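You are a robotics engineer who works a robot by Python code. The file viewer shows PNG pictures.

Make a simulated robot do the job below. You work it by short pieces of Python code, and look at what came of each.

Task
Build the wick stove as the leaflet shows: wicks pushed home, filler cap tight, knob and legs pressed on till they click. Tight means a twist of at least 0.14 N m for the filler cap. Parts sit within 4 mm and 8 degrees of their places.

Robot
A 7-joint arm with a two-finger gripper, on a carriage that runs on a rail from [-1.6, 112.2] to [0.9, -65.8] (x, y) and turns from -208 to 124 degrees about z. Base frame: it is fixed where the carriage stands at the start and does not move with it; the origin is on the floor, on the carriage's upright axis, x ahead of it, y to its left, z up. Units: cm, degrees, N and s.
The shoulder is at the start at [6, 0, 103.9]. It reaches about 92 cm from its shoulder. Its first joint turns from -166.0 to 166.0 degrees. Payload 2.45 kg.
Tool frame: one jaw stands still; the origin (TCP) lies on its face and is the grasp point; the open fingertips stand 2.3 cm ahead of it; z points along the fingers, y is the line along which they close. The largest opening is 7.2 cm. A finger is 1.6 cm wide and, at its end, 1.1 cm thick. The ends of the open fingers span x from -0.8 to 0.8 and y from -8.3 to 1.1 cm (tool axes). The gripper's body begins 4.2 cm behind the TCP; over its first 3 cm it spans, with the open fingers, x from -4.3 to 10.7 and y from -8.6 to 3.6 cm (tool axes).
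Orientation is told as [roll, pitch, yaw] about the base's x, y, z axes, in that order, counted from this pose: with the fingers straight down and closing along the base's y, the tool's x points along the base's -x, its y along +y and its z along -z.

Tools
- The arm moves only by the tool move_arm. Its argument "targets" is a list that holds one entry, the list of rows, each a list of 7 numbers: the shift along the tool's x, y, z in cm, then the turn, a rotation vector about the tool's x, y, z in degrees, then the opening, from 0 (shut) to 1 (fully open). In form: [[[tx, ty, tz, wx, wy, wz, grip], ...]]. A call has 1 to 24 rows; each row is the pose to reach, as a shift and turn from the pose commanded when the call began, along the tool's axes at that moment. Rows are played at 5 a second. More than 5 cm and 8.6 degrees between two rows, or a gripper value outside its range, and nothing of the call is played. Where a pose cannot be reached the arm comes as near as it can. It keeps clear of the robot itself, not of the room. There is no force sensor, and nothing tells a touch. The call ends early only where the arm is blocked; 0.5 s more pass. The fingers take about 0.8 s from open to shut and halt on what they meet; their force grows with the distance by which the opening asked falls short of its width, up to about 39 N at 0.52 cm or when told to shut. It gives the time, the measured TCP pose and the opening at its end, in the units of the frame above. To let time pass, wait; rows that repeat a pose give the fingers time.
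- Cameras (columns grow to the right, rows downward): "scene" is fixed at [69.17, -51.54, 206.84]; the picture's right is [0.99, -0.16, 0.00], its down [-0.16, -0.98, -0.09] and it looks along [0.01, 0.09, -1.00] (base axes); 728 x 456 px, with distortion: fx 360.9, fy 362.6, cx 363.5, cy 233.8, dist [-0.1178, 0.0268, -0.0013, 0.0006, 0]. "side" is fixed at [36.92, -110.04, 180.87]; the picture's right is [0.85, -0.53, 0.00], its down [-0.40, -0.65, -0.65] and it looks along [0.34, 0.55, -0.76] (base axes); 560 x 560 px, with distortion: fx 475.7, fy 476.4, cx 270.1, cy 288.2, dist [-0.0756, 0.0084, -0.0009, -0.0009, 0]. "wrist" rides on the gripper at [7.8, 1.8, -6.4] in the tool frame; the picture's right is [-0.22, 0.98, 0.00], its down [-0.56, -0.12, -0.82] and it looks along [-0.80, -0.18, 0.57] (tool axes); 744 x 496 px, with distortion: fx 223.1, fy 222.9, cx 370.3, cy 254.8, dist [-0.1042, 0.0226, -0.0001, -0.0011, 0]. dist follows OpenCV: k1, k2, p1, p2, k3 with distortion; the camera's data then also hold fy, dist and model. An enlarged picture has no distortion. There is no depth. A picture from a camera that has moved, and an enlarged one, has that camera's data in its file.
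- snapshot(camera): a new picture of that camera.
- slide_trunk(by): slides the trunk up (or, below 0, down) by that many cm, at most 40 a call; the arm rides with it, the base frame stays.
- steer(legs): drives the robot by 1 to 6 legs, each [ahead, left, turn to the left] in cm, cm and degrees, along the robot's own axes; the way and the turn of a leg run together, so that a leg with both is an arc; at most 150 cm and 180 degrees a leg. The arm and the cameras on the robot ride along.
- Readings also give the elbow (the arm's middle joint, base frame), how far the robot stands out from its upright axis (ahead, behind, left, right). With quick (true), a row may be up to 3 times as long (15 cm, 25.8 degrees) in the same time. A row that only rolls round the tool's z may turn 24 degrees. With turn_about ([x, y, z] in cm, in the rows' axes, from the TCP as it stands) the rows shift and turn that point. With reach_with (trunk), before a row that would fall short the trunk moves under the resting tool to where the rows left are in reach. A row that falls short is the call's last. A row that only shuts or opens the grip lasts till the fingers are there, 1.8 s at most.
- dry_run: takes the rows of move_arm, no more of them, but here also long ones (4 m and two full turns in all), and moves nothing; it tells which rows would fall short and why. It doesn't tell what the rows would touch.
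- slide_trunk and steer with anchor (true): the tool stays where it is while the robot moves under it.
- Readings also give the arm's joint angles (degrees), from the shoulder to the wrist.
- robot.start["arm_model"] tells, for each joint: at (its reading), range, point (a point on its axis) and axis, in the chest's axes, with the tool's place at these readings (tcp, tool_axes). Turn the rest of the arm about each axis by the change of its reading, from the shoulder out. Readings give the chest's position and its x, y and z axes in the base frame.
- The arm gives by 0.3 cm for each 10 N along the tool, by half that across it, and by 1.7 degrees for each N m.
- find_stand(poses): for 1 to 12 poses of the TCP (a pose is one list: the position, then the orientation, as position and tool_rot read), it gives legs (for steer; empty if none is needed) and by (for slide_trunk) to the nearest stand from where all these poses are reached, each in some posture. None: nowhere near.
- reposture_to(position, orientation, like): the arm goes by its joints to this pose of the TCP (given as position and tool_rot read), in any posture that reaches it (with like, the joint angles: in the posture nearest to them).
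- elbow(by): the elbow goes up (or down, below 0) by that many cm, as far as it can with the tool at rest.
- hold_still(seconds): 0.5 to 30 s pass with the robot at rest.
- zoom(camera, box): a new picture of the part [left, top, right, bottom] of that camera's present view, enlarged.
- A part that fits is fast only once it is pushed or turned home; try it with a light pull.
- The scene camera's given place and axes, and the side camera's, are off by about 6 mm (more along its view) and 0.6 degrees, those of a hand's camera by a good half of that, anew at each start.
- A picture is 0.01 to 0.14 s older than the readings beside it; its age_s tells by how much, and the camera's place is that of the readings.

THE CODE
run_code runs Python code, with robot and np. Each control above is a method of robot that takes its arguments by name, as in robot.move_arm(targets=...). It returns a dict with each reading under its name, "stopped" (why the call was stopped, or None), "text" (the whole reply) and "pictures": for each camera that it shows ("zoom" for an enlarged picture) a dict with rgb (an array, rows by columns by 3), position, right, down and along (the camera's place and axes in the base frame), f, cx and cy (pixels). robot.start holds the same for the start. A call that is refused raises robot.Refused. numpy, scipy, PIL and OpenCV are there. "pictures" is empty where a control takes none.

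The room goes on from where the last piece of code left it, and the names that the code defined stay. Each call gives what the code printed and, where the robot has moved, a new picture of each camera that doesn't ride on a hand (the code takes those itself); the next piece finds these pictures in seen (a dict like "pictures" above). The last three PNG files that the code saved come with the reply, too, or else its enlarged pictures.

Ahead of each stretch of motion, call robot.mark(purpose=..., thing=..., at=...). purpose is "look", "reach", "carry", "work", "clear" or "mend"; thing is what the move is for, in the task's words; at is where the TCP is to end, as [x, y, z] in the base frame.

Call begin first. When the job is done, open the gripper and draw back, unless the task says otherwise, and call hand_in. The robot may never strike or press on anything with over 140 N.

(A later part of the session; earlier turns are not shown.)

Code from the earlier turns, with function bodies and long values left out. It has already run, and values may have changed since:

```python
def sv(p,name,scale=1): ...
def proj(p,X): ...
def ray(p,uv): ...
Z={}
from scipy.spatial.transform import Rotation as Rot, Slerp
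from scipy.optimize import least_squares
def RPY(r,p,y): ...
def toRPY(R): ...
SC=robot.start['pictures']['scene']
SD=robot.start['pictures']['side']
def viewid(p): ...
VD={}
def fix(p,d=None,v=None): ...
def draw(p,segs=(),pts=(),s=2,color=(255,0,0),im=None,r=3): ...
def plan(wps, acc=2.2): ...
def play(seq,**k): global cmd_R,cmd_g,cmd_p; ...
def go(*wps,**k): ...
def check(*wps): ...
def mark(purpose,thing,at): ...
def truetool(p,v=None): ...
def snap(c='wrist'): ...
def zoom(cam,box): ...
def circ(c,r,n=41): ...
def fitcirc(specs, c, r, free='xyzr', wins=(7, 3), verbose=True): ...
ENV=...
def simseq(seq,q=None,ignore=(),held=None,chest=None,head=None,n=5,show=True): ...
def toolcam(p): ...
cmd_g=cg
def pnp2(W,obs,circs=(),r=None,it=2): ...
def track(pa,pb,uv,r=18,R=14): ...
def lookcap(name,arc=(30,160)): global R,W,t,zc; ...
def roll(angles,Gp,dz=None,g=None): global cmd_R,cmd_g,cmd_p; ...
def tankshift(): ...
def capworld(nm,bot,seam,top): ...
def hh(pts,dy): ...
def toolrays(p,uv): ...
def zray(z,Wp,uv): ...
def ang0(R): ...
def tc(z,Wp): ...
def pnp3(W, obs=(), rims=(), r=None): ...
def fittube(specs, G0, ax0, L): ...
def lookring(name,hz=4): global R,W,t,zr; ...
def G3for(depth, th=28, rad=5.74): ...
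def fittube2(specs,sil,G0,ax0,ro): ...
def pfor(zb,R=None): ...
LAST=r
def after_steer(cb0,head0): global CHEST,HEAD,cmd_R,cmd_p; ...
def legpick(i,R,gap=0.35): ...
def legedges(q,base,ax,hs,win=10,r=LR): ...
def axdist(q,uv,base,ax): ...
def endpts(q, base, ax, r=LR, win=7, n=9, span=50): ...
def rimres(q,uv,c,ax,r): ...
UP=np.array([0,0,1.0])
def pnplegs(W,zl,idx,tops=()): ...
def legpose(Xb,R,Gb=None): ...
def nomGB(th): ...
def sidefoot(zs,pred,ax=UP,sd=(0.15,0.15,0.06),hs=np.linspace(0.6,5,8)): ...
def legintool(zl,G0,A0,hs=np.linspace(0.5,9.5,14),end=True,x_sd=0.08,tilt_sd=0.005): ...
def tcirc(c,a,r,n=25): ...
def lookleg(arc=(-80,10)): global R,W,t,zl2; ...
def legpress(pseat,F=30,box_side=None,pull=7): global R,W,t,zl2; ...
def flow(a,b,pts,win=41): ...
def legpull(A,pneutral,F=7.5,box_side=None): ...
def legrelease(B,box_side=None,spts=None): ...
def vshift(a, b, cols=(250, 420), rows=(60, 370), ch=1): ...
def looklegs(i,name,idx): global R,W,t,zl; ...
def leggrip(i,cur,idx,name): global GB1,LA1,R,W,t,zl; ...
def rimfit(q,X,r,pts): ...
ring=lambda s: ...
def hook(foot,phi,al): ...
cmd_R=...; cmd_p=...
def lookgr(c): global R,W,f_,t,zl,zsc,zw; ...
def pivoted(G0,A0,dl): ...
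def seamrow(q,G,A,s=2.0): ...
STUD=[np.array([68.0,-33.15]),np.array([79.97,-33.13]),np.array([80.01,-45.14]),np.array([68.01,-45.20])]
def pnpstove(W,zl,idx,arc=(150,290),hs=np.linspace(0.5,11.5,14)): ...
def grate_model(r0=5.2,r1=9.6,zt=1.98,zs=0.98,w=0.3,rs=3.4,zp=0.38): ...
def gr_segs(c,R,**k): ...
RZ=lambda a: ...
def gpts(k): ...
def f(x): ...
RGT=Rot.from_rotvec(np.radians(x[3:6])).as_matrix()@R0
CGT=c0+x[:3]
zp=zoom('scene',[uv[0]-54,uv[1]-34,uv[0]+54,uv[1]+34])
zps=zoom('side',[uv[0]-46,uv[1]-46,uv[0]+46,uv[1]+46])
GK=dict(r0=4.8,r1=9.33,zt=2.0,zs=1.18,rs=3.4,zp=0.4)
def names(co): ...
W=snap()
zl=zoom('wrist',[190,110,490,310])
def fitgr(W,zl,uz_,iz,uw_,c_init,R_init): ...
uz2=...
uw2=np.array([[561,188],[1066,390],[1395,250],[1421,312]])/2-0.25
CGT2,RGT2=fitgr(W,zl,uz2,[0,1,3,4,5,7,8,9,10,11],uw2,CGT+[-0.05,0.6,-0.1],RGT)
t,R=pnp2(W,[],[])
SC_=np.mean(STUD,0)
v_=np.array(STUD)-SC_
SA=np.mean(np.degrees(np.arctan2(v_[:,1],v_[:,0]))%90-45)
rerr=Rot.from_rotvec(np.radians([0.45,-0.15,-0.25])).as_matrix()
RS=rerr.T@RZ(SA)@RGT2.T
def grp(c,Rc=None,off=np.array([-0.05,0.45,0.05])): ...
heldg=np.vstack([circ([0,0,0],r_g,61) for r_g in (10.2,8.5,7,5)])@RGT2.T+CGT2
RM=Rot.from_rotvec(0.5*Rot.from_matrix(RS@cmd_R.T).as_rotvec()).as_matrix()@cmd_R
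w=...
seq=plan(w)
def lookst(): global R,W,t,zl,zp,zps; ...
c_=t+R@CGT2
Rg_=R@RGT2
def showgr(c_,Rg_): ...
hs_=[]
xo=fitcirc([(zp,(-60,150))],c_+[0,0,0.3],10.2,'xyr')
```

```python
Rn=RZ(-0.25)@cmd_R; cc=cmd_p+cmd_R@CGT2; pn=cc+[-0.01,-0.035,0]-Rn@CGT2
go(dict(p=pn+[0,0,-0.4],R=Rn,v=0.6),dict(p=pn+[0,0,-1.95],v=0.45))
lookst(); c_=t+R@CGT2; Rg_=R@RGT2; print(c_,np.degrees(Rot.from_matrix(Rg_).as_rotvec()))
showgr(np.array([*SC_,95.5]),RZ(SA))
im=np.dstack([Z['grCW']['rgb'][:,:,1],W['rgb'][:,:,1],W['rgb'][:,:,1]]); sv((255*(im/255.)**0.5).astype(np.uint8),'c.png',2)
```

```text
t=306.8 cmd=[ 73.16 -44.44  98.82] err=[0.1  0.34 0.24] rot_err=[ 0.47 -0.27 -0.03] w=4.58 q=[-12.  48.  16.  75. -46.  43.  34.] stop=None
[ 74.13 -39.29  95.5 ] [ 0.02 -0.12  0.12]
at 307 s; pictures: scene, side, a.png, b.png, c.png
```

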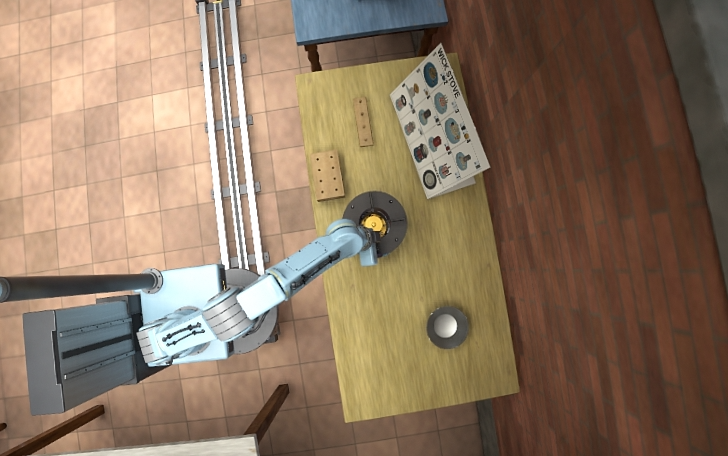

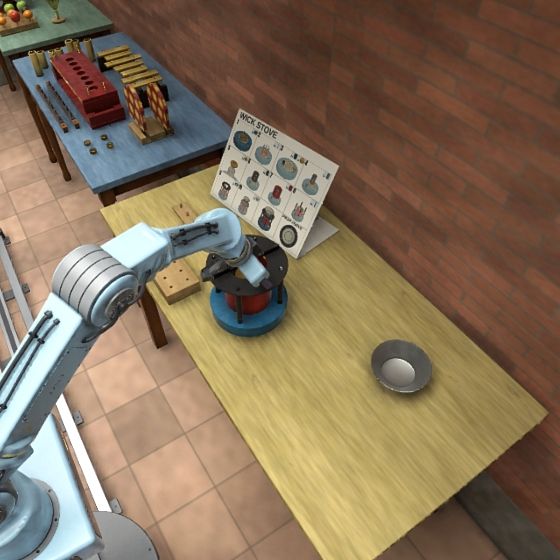

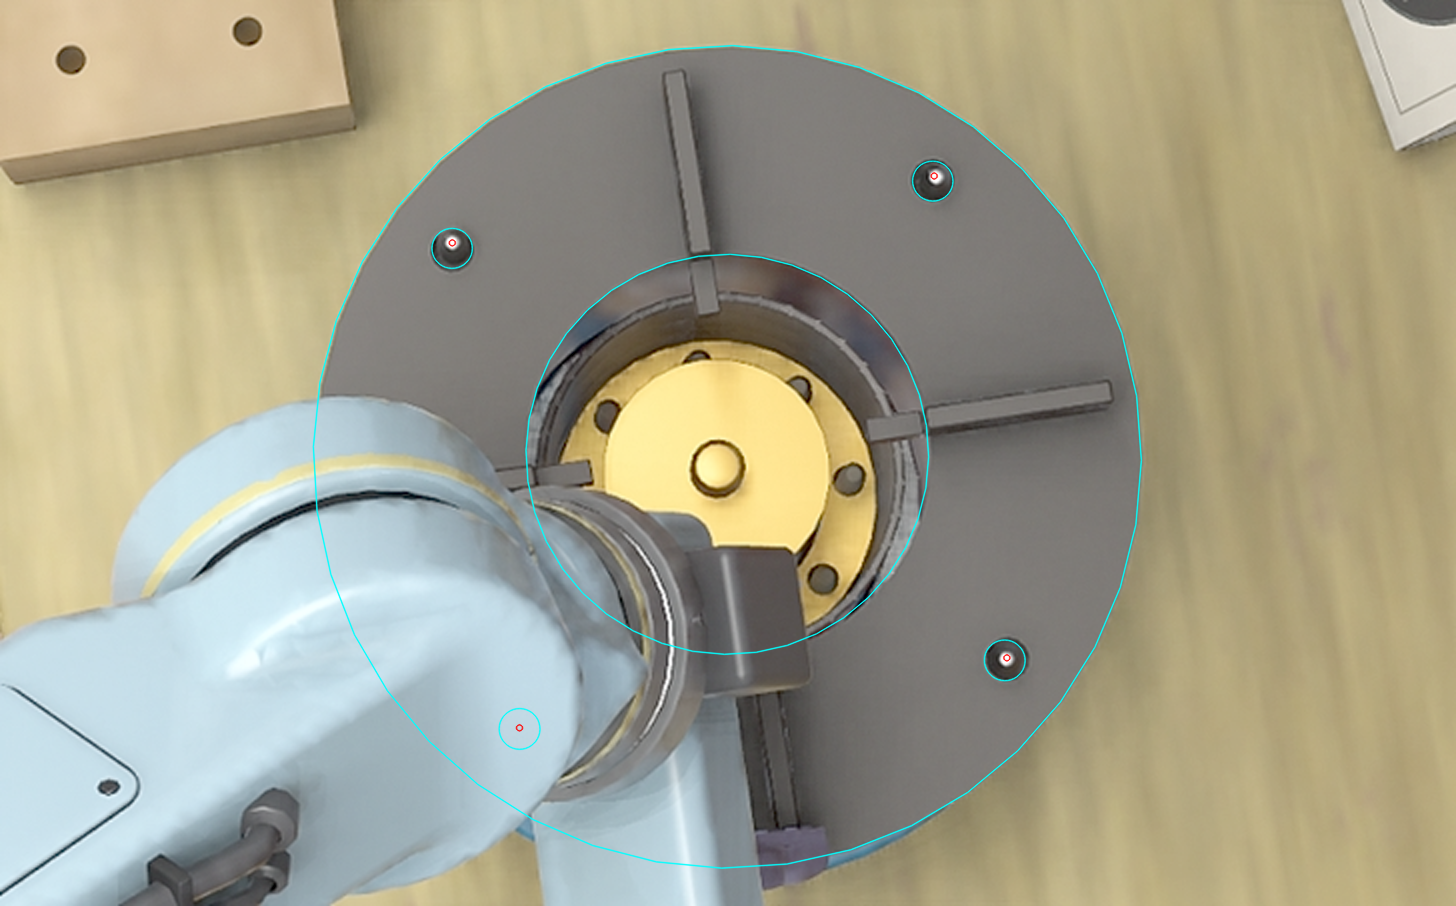

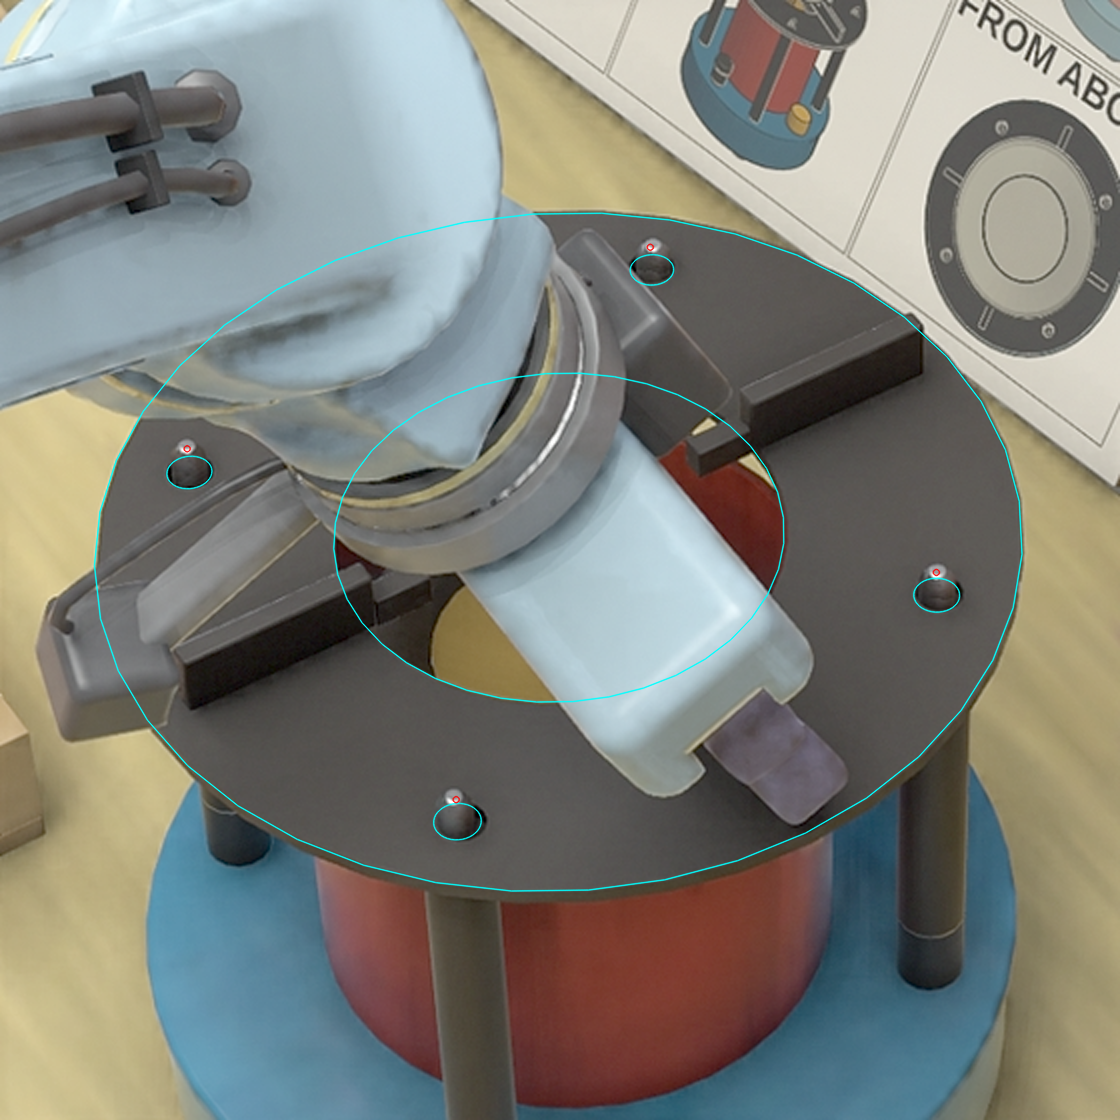

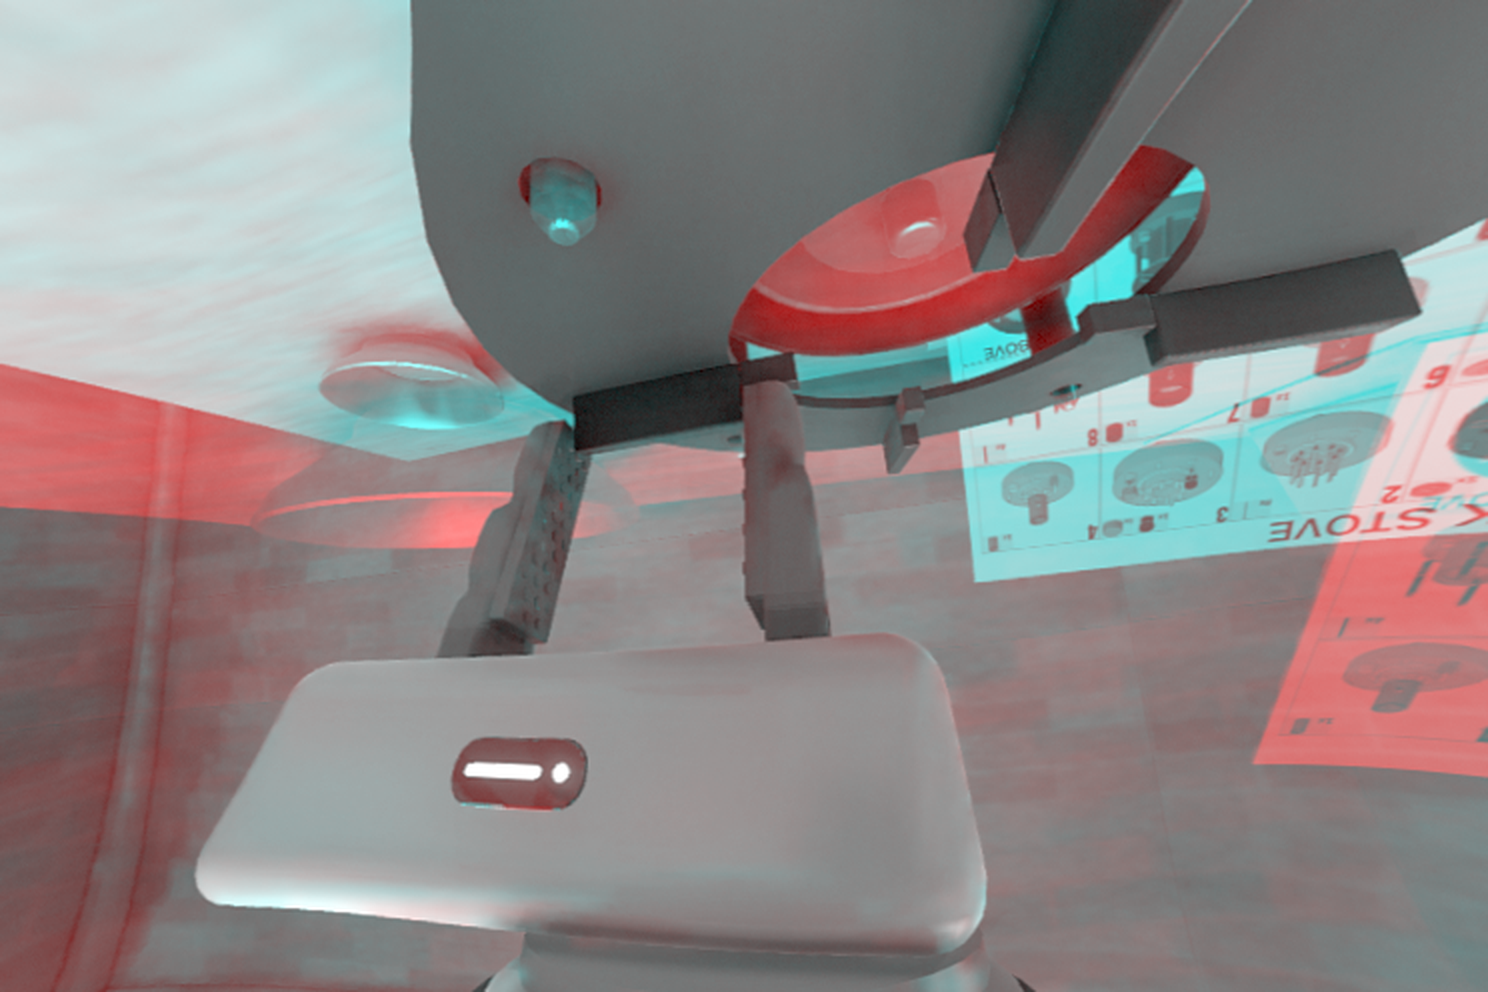

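```python
uv=proj(fix(SC),[[94.5,-76.6,81]])[0]; zc1=zoom('scene',[uv[0]-42,uv[1]-27,uv[0]+42,uv[1]+27])
uv=proj(fix(SD),[[94.5,-76.6,81]])[0]; zc2=zoom('side',[uv[0]-38,uv[1]-38,uv[0]+38,uv[1]+38])
xp=fitcirc([(zc1,),(zc2,(-30,110))],[94.52,-76.65,82.5],7.3,'xyzr',wins=(5,3))
xb=fitcirc([(zc1,),(zc2,(-30,110))],[94.52,-76.65,78.9],4.1,'xyzr',wins=(12,6,3))
for nm,p in (('a.png',zc1),('b.png',zc2)):
    q=dict(fix(p)); q['rgb']=(255*(p['rgb']/255.)**0.7).astype(np.uint8)
    sv(draw(q,[circ(xp[:3],xp[3]),circ(xb[:3],xb[3])],[],s=2,color=(0,255,255)),nm)
def prof(p,uvs,c):
    q=fix(p); D=ray(q,np.array(uvs,float)); o=q['position']; out=[]
    for d_ in D:
        s_=((c-o[:2])@d_[:2])/(d_[:2]@d_[:2]); X=o+s_*d_; out.append((np.linalg.norm(X[:2]-c),X[2]))
    return np.round(out,2)
print(prof(Z['grA'],np.array([[487,655],[492,686],[550,732],[620,790],[643,838]])/2,xp[:2]))
print(prof(Z['grAW'],np.array([[254,345],[249,364],[215,388],[180,414],[167,436]])/1.5,xp[:2]))
sv((255*(Z['grBW']['rgb'][205:305,100:330]/255.)**0.6).astype(np.uint8),'c.png',6)
```

```text
circle [ 94.51 -76.67  82.49   7.33] n 180 mad 0.026
circle [ 94.59 -76.68  78.45   4.22] n 180 mad 0.01
[[ 4.48 78.28]
 [ 4.55 78.94]
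 [ 5.63 79.99]
 [ 6.93 81.34]
 [ 7.32 82.36]]
[[ 4.33 77.78]
 [ 4.5  78.83]
 [ 5.79 80.18]
 [ 6.93 81.46]
 [ 7.28 82.42]]
at 307 s; pictures: a.png, b.png, c.png
```

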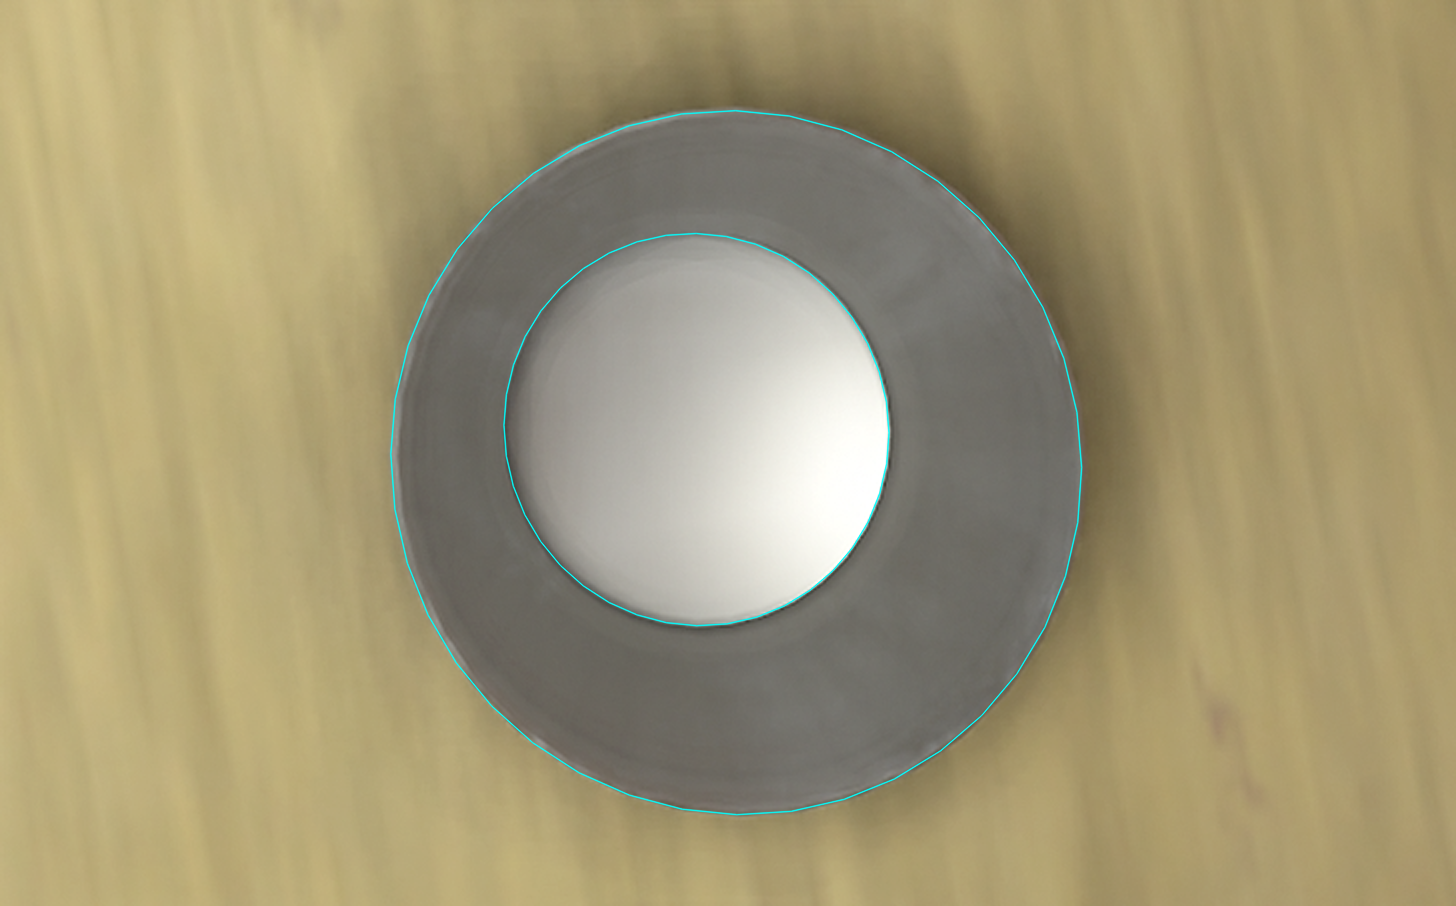

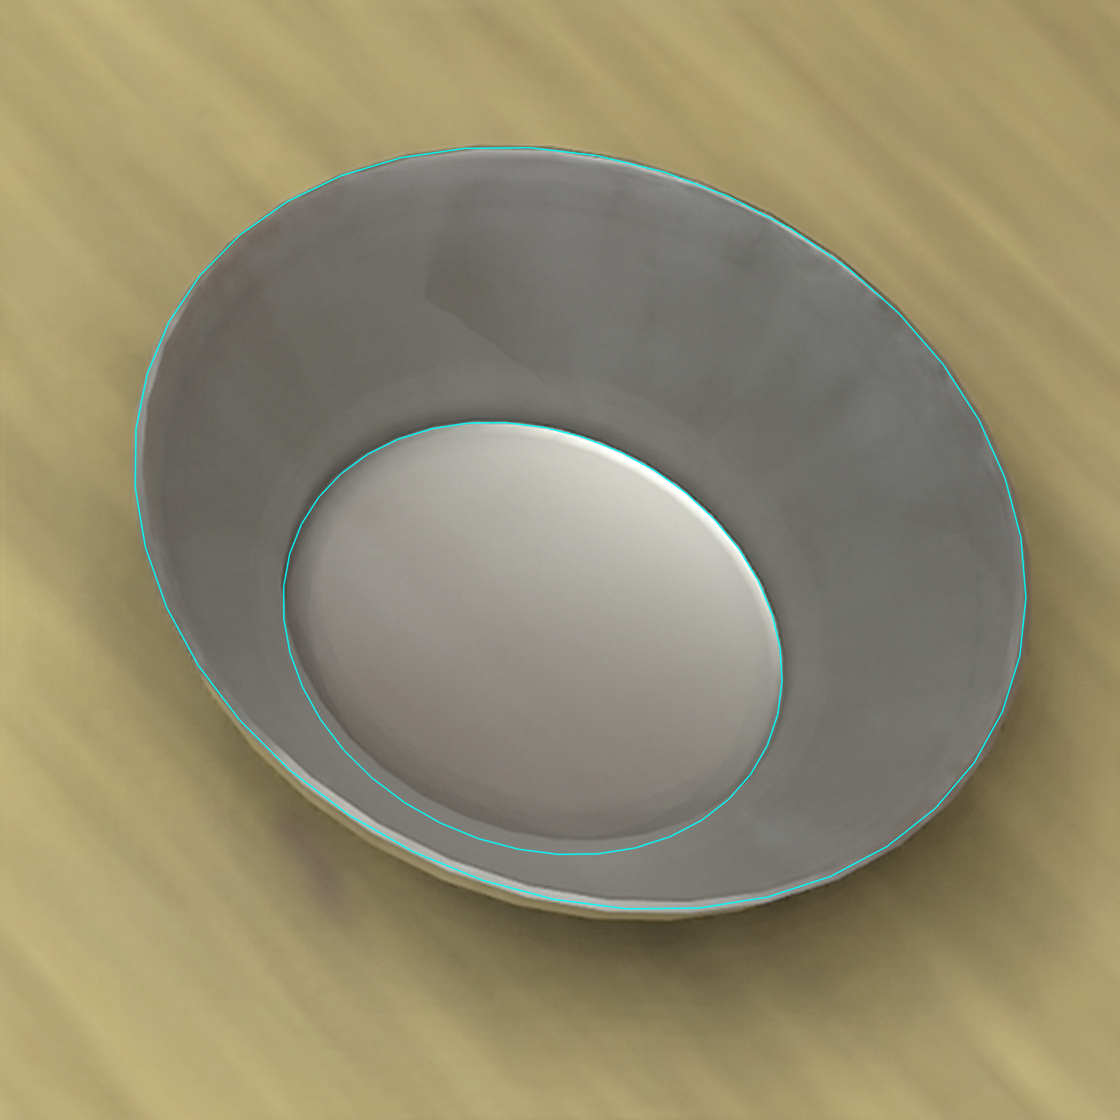

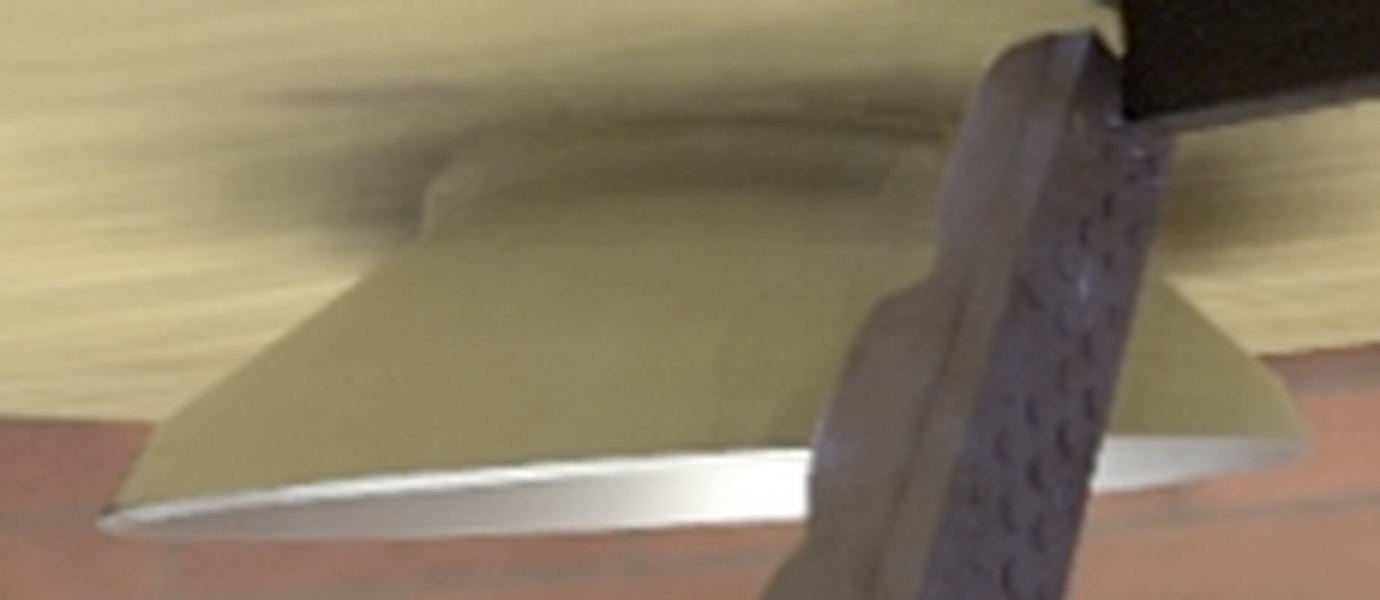

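```python
PANC=np.array([94.54,-76.67]); ENV['pan']=(*PANC,7.4,78.02,82.5); ENV['grateS']=(*SC_,10.2,95.5,97.5)
def TP(phi,tl):
    c,s=np.cos(np.radians(tl)),np.sin(np.radians(tl)); return RZ(phi)@np.array([[0,1,0],[c,0,s],[s,0,-c]]).T
THP=35.3; RPn=TP(0,THP); print(np.linalg.det(RPn),toRPY(RPn))
ppan=np.array([*PANC,0])+RZ(0)@[-6.98,0,82.34]
offp=np.array([-0.05,0.45,0.1])
pa=ppan+RPn@[0,0.45,-0.1]-offp
p1=cmd_p+cmd_R@[0,0.3,0]
g_keep=cmd_g; cmd_g=0.75
w=[dict(p=p1+[0,0,0.4],v=1.2,b=0.2),dict(p=p1+[0,-0.5,4.0],v=3.5,b=1.5),dict(p=[78,-62,99],R=Rot.from_rotvec(0.45*Rot.from_matrix(RPn@cmd_R.T).as_rotvec()).as_matrix()@cmd_R,g=0.5,b=6),dict(p=pa+RPn@[0,0,-6],R=RPn,g=0.23,b=2),dict(p=pa,v=2)]
seq=plan(w); qq=simseq(seq[1:],ignore=(('fixed','pan'),('moving','pan')),n=8); check(*w); cmd_g=g_keep
for s_ in seq: print(np.round(s_[0],1),round(s_[2],2),end='; ')
print()
RPs=TP(27,THP); pps=np.array([*SC_,0])+RZ(27)@[-6.98,0,82.34-78.02+96.68]
_=simseq([(ppan+[-3,2,10],RPn,0.07),(ppan+[-8,10,22],TP(10,THP),0.07),(pps+[0,0,3],RPs,0.07),(pps,RPs,0.23)],q=qq,n=6)
```

```text
1.0 [ 35.3   0.  -90. ]
 rows 16 ikerr 0.00 q_end [ 13.  79.  12.  37. -17.  34.  73.] q4min 37 q7 30..76 | moving/table 1.1@15, fixed/grateS 1.9@2, fixed/table 2.7@15, moving/grateS 2.8@0, body/table 3.4@15, body/pan 3.9@15, motor/pan 4.5@15, cam/grateS 4.7@3
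17 rows; every row is in reach
[ 73.2 -44.3 100.2] 0.75; [ 73.3 -45.2 102.6] 0.74; [ 74.2 -48.3 102. ] 0.7; [ 75.1 -51.7 101.3] 0.65; [ 76.1 -55.  100.5] 0.6; [ 77.  -58.4  99.8] 0.55; [ 77.9 -61.4  98.7] 0.51; [ 78.9 -64.2  97.3] 0.46; [ 80.  -66.6  95.5] 0.42; [ 81.  -69.   93.7] 0.38; [ 82.  -71.4  91.9] 0.33; [ 83.  -73.7  90.1] 0.29; [ 84.  -76.   88.3] 0.25; [ 84.8 -77.   87. ] 0.23; [ 85.9 -77.1  85.5] 0.23; [ 87.  -77.1  83.9] 0.23; [ 87.9 -77.1  82.6] 0.23; 
 rows 4 ikerr 0.00 q_end [-11.  38.  13.  94. -17.  17.  89.] q4min 58 q7 74..89 | moving/grateS 0.0@3, moving/legS3 1.3@3, fixed/grateS 1.6@3, fixed/legS3 3.3@3, moving/tube3 4.4@3, body/grateS 5.3@3
at 307 s; pictures: scene, side
```

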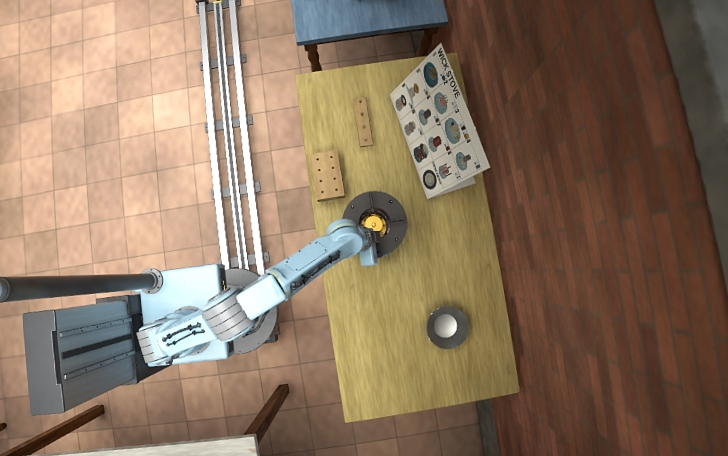

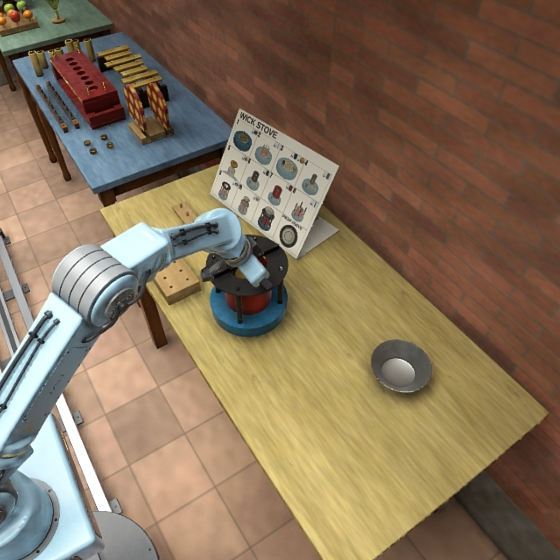

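```python
mark('clear','grate',p1+[0,0,4.5])
play([(cmd_p,cmd_R,0.76)])
w[1]['p']=p1+[0,0,4.5]
seq=plan(w); play(seq[:2]); mark('reach','pan',ppan); play(seq[2:])
W=snap(); zl=zoom('wrist',[190,110,490,310]); Z['panA']=zl; Z['panAW']=W
t,R=pnp2(W,[],[])
q=dict(fix(W)); q['rgb']=(255*(W['rgb']/255.)**0.6).astype(np.uint8)
sg=[circ([*PANC,82.49],7.33),circ([*PANC,81.47],7.0),circ([*PANC,78.02],4.5)]
sv(draw(q,sg,[],s=2,color=(0,255,255)),'a.png'); sv((255*(zl['rgb']/255.)**0.6).astype(np.uint8),'b.png',2)
```

```text
t=307.4 cmd=[ 73.16 -44.44  98.82] err=[0.07 0.37 0.22] rot_err=[ 0.38 -0.37  0.02] w=5.48 q=[-12.  48.  16.  75. -47.  43.  34.] stop=None
t=308.3 cmd=[ 73.25 -44.49 102.93] err=[0.02 0.63 0.18] rot_err=[ 0.42 -0.32  0.12] w=5.48 q=[-10.  46.  19.  72. -47.  49.  30.] stop=None
t=311.8 cmd=[ 87.92 -77.12  82.58] err=[-0.11  0.58 -0.18] rot_err=[0.4 0.1 0. ] w=1.66 q=[ 12.  79.  13.  37. -17.  34.  73.] stop=None
pnp rms=nan sd [0.07 0.08 0.09 0.09 0.09 0.09] true-cmd [-0.1   0.49 -0.24] rot [ 0.43  0.07 -0.01]
at 312 s; pictures: scene, side, a.png, b.png
```

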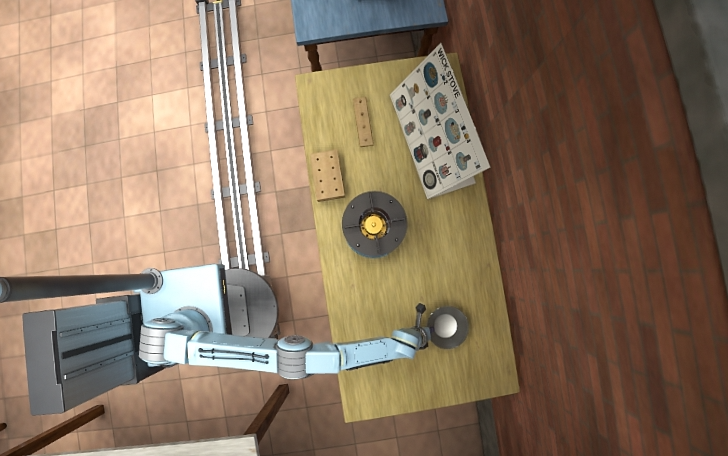

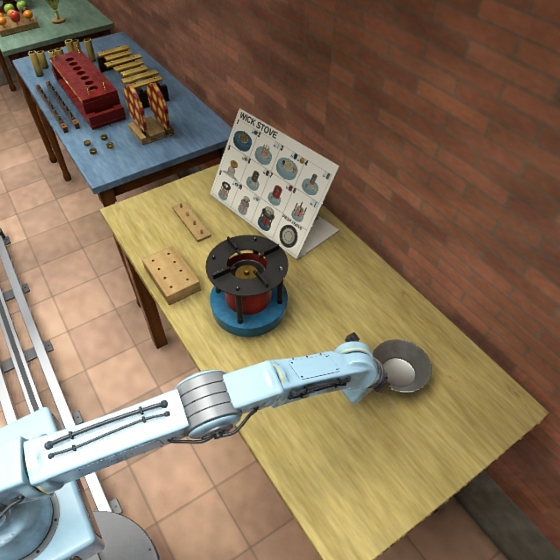

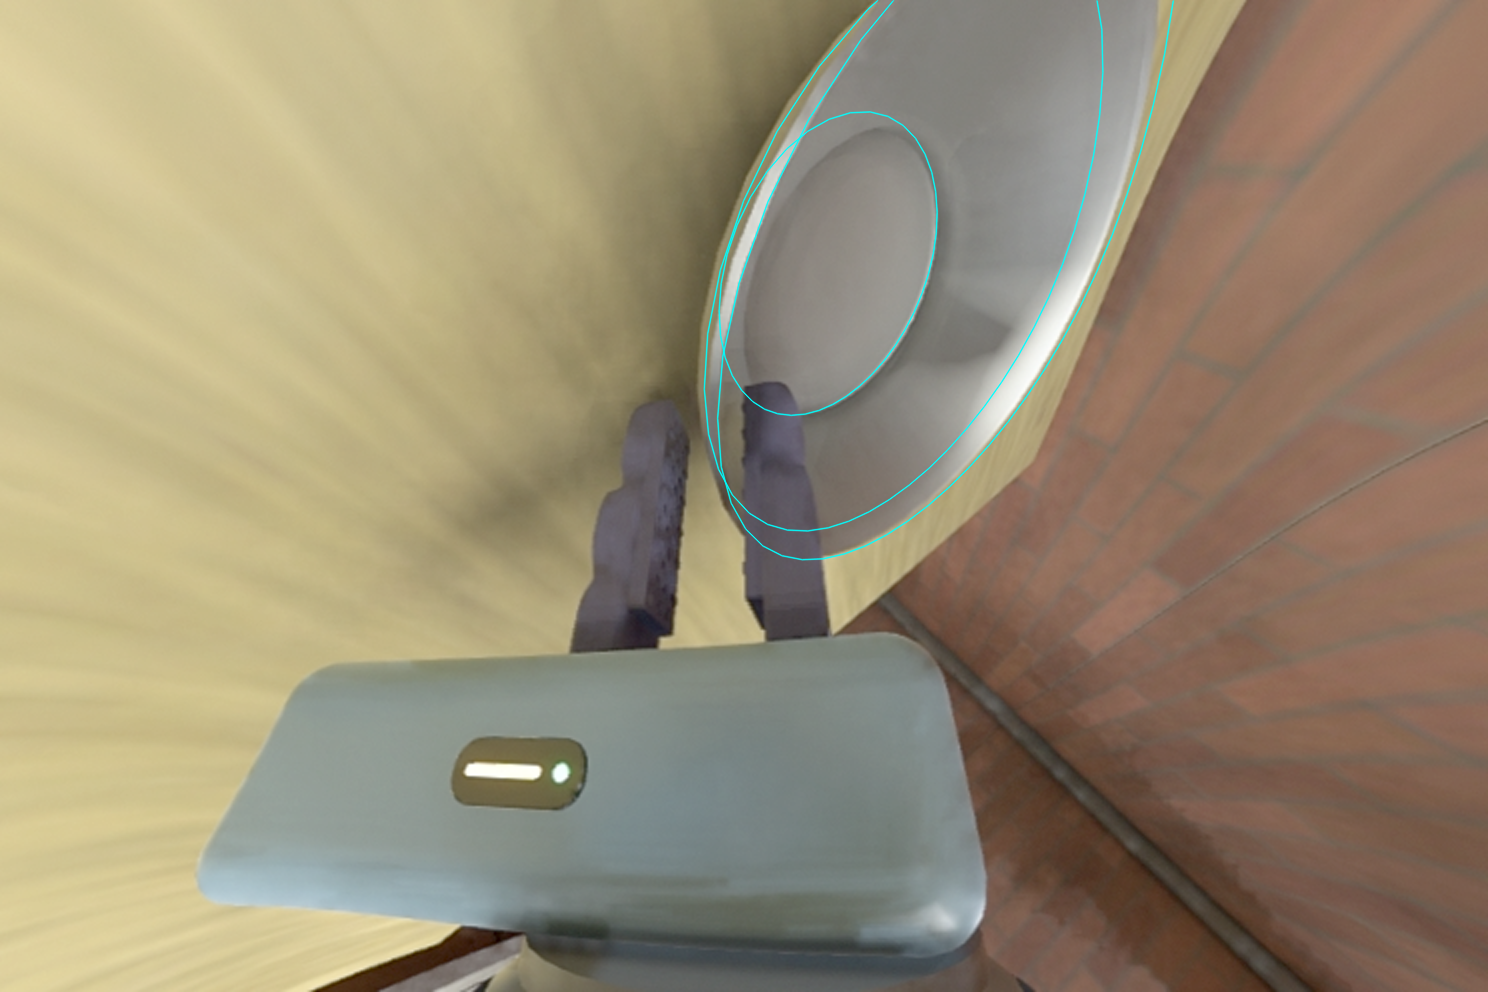

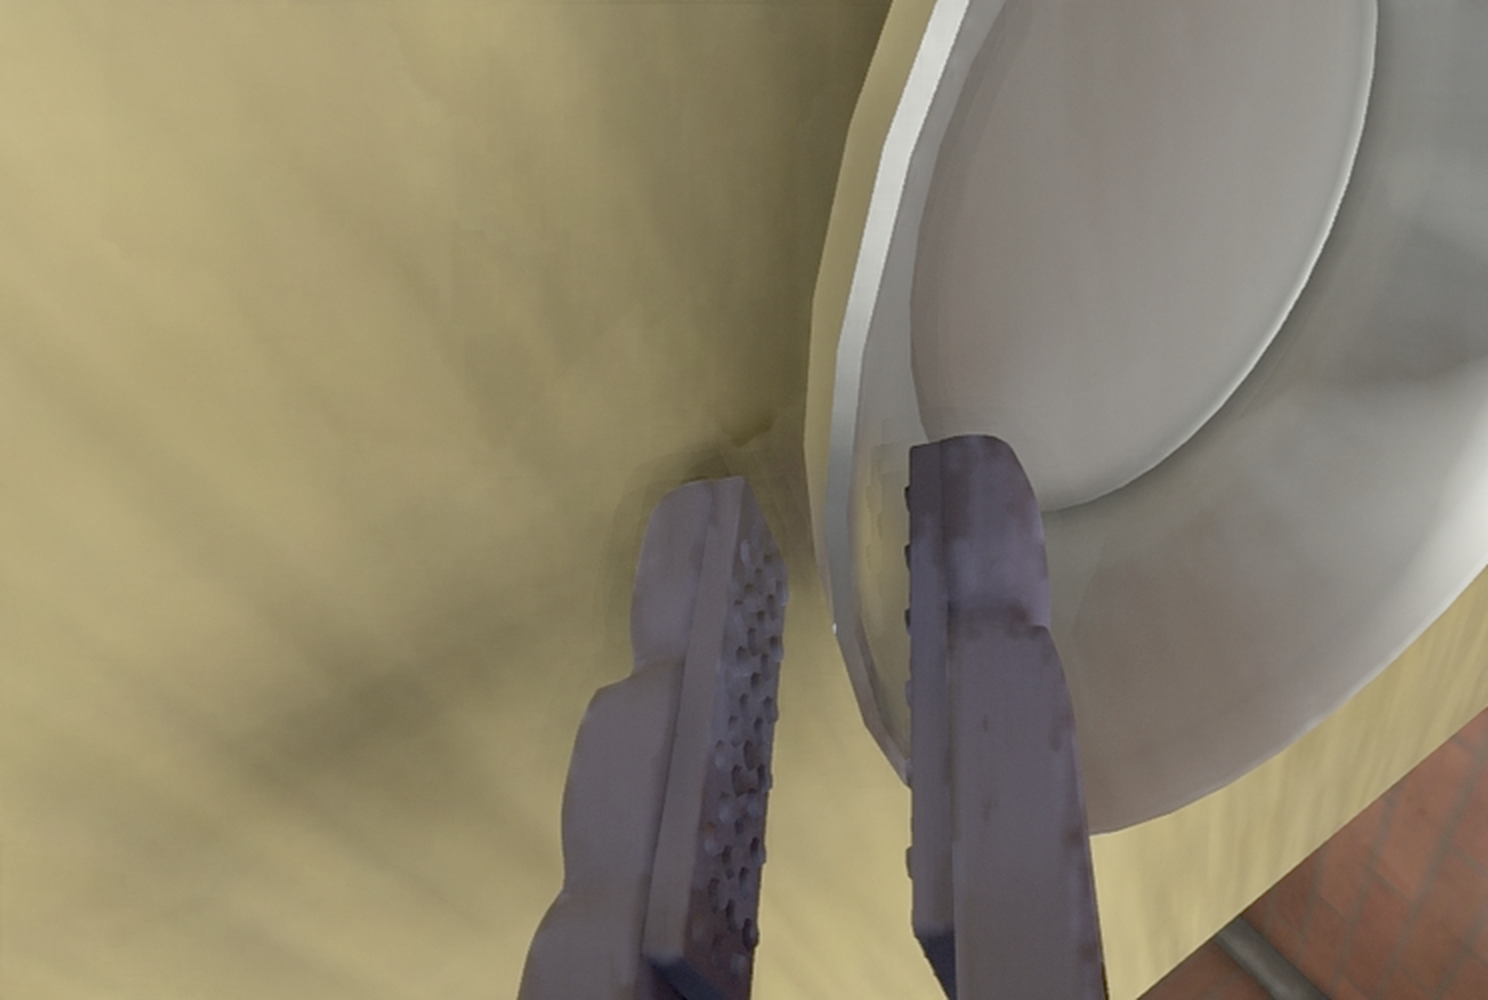

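```python
zl2=zoom('wrist',[280,0,700,280])
rim_out=np.array([[934,2],[886,140],[862,250],[836,355],[827,520],[835,630],[865,722],[1100,834],[1220,785],[1322,716],[1480,575]])/2-0.25
rim_in=np.array([[968,2],[914,140],[887,250],[863,355],[848,520]])/2-0.25
kink=np.array([[890,2],[850,125],[814,295],[805,430],[815,560]])/2-0.25
far=np.array([[1160,2],[1150,110],[1125,200],[1090,290]])/2-0.25
def ffp(x):
    v=x[:6]; q=fix(zl,None,v); out=[v/[.1,.1,.1,.12,.12,.12]]; tt,RR=truetool(W,v)
    out+=[(tt-np.array(LAST['position']))/0.1,np.degrees(Rot.from_matrix(RR@RPY(*LAST['tool_rot']).T).as_rotvec())/0.12]
    out+=[rimres(q,rim_out,np.array([*PANC,82.5]),UP,7.38+x[6])/0.02,rimres(q,rim_in,np.array([*PANC,82.5]),UP,7.15+x[7])/0.02,rimres(q,kink,np.array([*PANC,81.47]),UP,7.0+x[8])/0.03,rimres(fix(W,None,v),far,np.array([*PANC,82.5]),UP,7.38+x[6])/0.06,x[6:]/0.07]
    return np.concatenate(out)
s_=least_squares(ffp,np.zeros(9),loss='soft_l1'); VD[viewid(W)]=s_.x[:6]; t,R=truetool(W); print(s_.x,np.round(s_.fun[12:],1)); print('true-cmd',t-cmd_p)
for nm,r_1,z_1 in (('rim in',7.15+s_.x[7],82.5),('rim out',7.38+s_.x[6],82.5),('kink',7.0+s_.x[8],81.47),('cone in',5.69,80.46)): print(nm,R.T@(np.array([PANC[0]-r_1,PANC[1],z_1])-t))
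uv=proj(fix(SC),[[74,-39.2,96]])[0]; zp=zoom('scene',[uv[0]-57,uv[1]-36,uv[0]+57,uv[1]+36])
uv=proj(fix(SD),[[74,-39.2,95]])[0]; zps=zoom('side',[uv[0]-50,uv[1]-50,uv[0]+50,uv[1]+50])
xg=fitcirc([(zp,),(zps,(0,130))],[*SC_,95.9],10.18,'xyz',wins=(4,2)); xgi=fitcirc([(zp,(10,80)),(zp,(100,170)),(zp,(190,260)),(zp,(280,350)),(zps,(190,260))],[*SC_,95.9],4.96,'xyz',wins=(3,2))
for nm,p in (('a.png',zp),('b.png',zps)):
    q=dict(fix(p)); q['rgb']=(255*(p['rgb']/255.)**0.6).astype(np.uint8)
    sv(draw(q,gr_segs(np.array([*xg[:2],95.5]),RZ(SA),**GK),[],s=2,color=(0,255,255)),nm)
```

```text
[ 0.14  0.03 -0.19 -0.11  0.02 -0.1   0.    0.02 -0.02] [-0.2  0.2 -1.3  0.8 -0.3  0.8  0.4 -0.4 -1.7 -2.   2.6 -0.8  0.5 -0.6  0.2  0.7 -0.5 -0.3 -0.  -0.1  0.8 -1.4  1.3  2.   3.   0.   0.2 -0.3]
true-cmd [-0.03  0.49 -0.1 ]
rim in [-0.04 -0.41 -0.32]
rim out [-0.04 -0.59 -0.44]
kink [-0.04 -0.85  0.63]
cone in [-0.05 -0.38  2.2 ]
circle [ 74.01 -39.2   95.9   10.18] n 178 mad 0.013
circle [ 74.02 -39.15  95.83   4.96] n 450 mad 0.015
at 312 s; pictures: a.png, b.png
```

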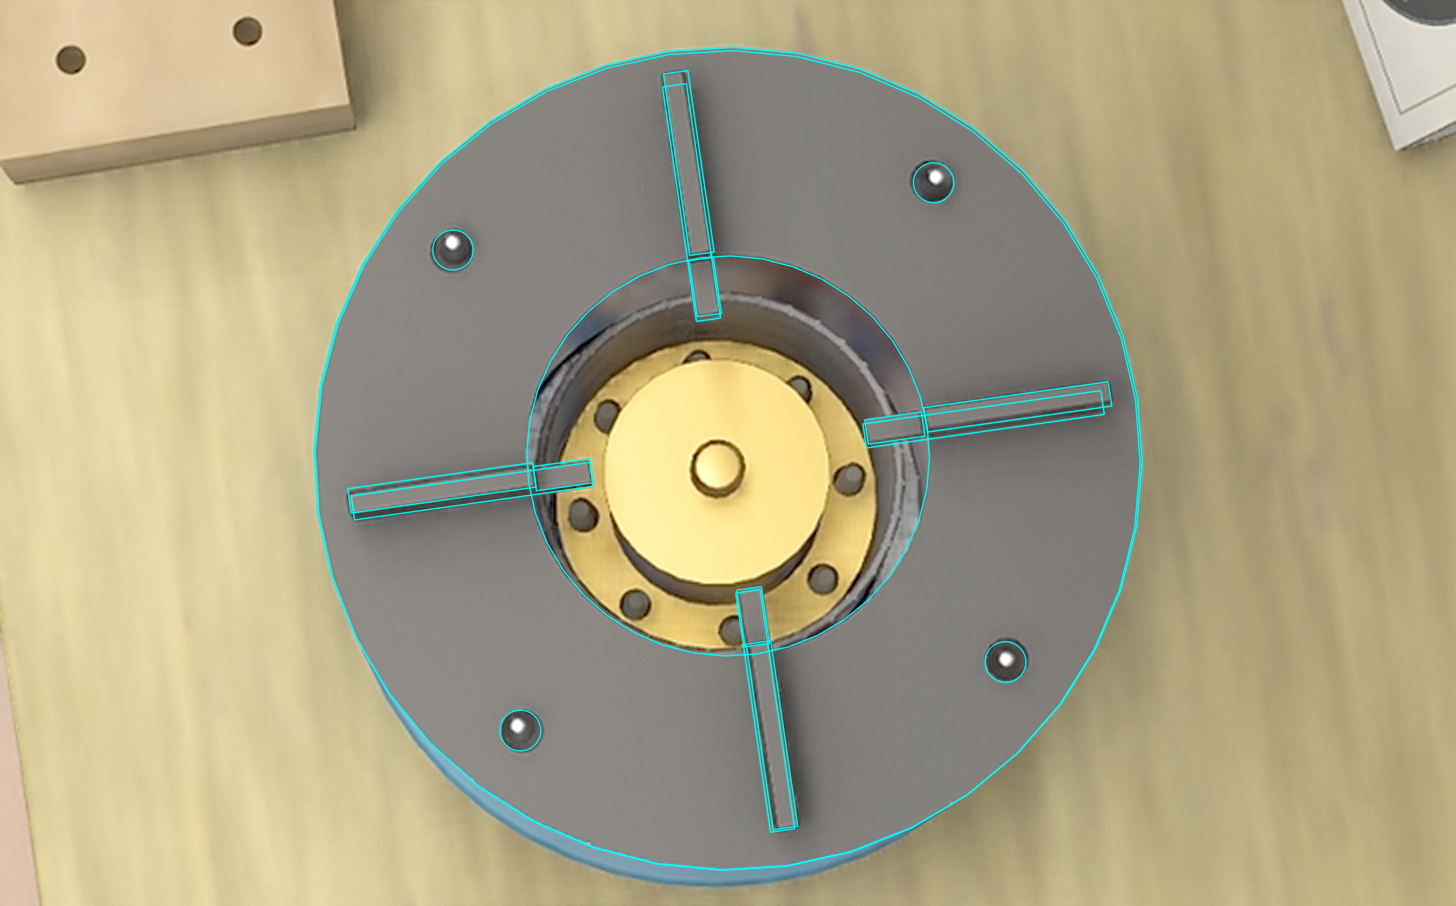

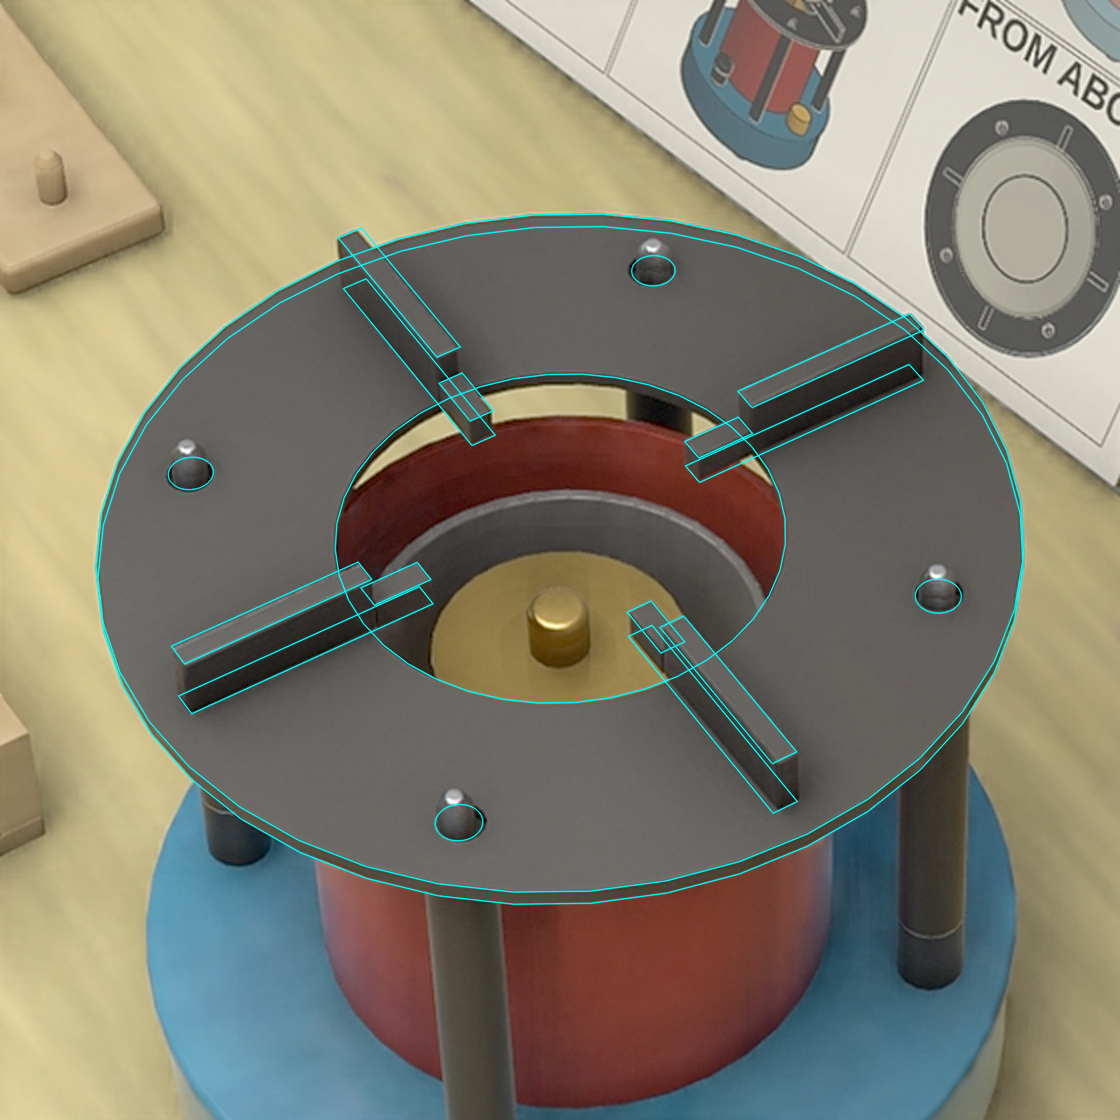

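```python
GSC=np.array([74.01,-39.17])
pg=cmd_p+cmd_R@[-0.04,-0.33,-0.05]
play([(pg,cmd_R,0.14),(pg,cmd_R,0.0),(pg,cmd_R,0.0)])
W=snap(); zl=zoom('wrist',[190,110,490,310]); zl2=zoom('wrist',[280,0,700,280]); Z['panB']=zl; Z['panBW']=W; Z['panB2']=zl2
im=np.dstack([Z['panAW']['rgb'][:,:,1],W['rgb'][:,:,1],W['rgb'][:,:,1]]); sv((255*(im/255.)**0.6).astype(np.uint8),'a.png',2)
sv((255*(zl['rgb']/255.)**0.6).astype(np.uint8),'b.png',2)
uv=proj(fix(SC),[[94.5,-76.6,81]])[0]; zc1=zoom('scene',[uv[0]-42,uv[1]-27,uv[0]+42,uv[1]+27])
uv=proj(fix(SD),[[94.5,-76.6,81]])[0]; zc2=zoom('side',[uv[0]-38,uv[1]-38,uv[0]+38,uv[1]+38])
xp2=fitcirc([(zc1,(-130,130)),(zc2,(-30,110))],xp[:3],xp[3],'xyz',wins=(7,3))
```

```text
t=312.7 cmd=[ 87.62 -77.16  82.43] err=[-0.01  0.42  0.06] rot_err=[ 0.2 -0.2 -0.1] w=0.67 q=[ 12.  78.  12.  39. -17.  32.  74.] stop=None
circle [ 94.46 -76.75  82.55   7.33] n 180 mad 0.025
at 313 s; pictures: scene, side, a.png, b.png
```

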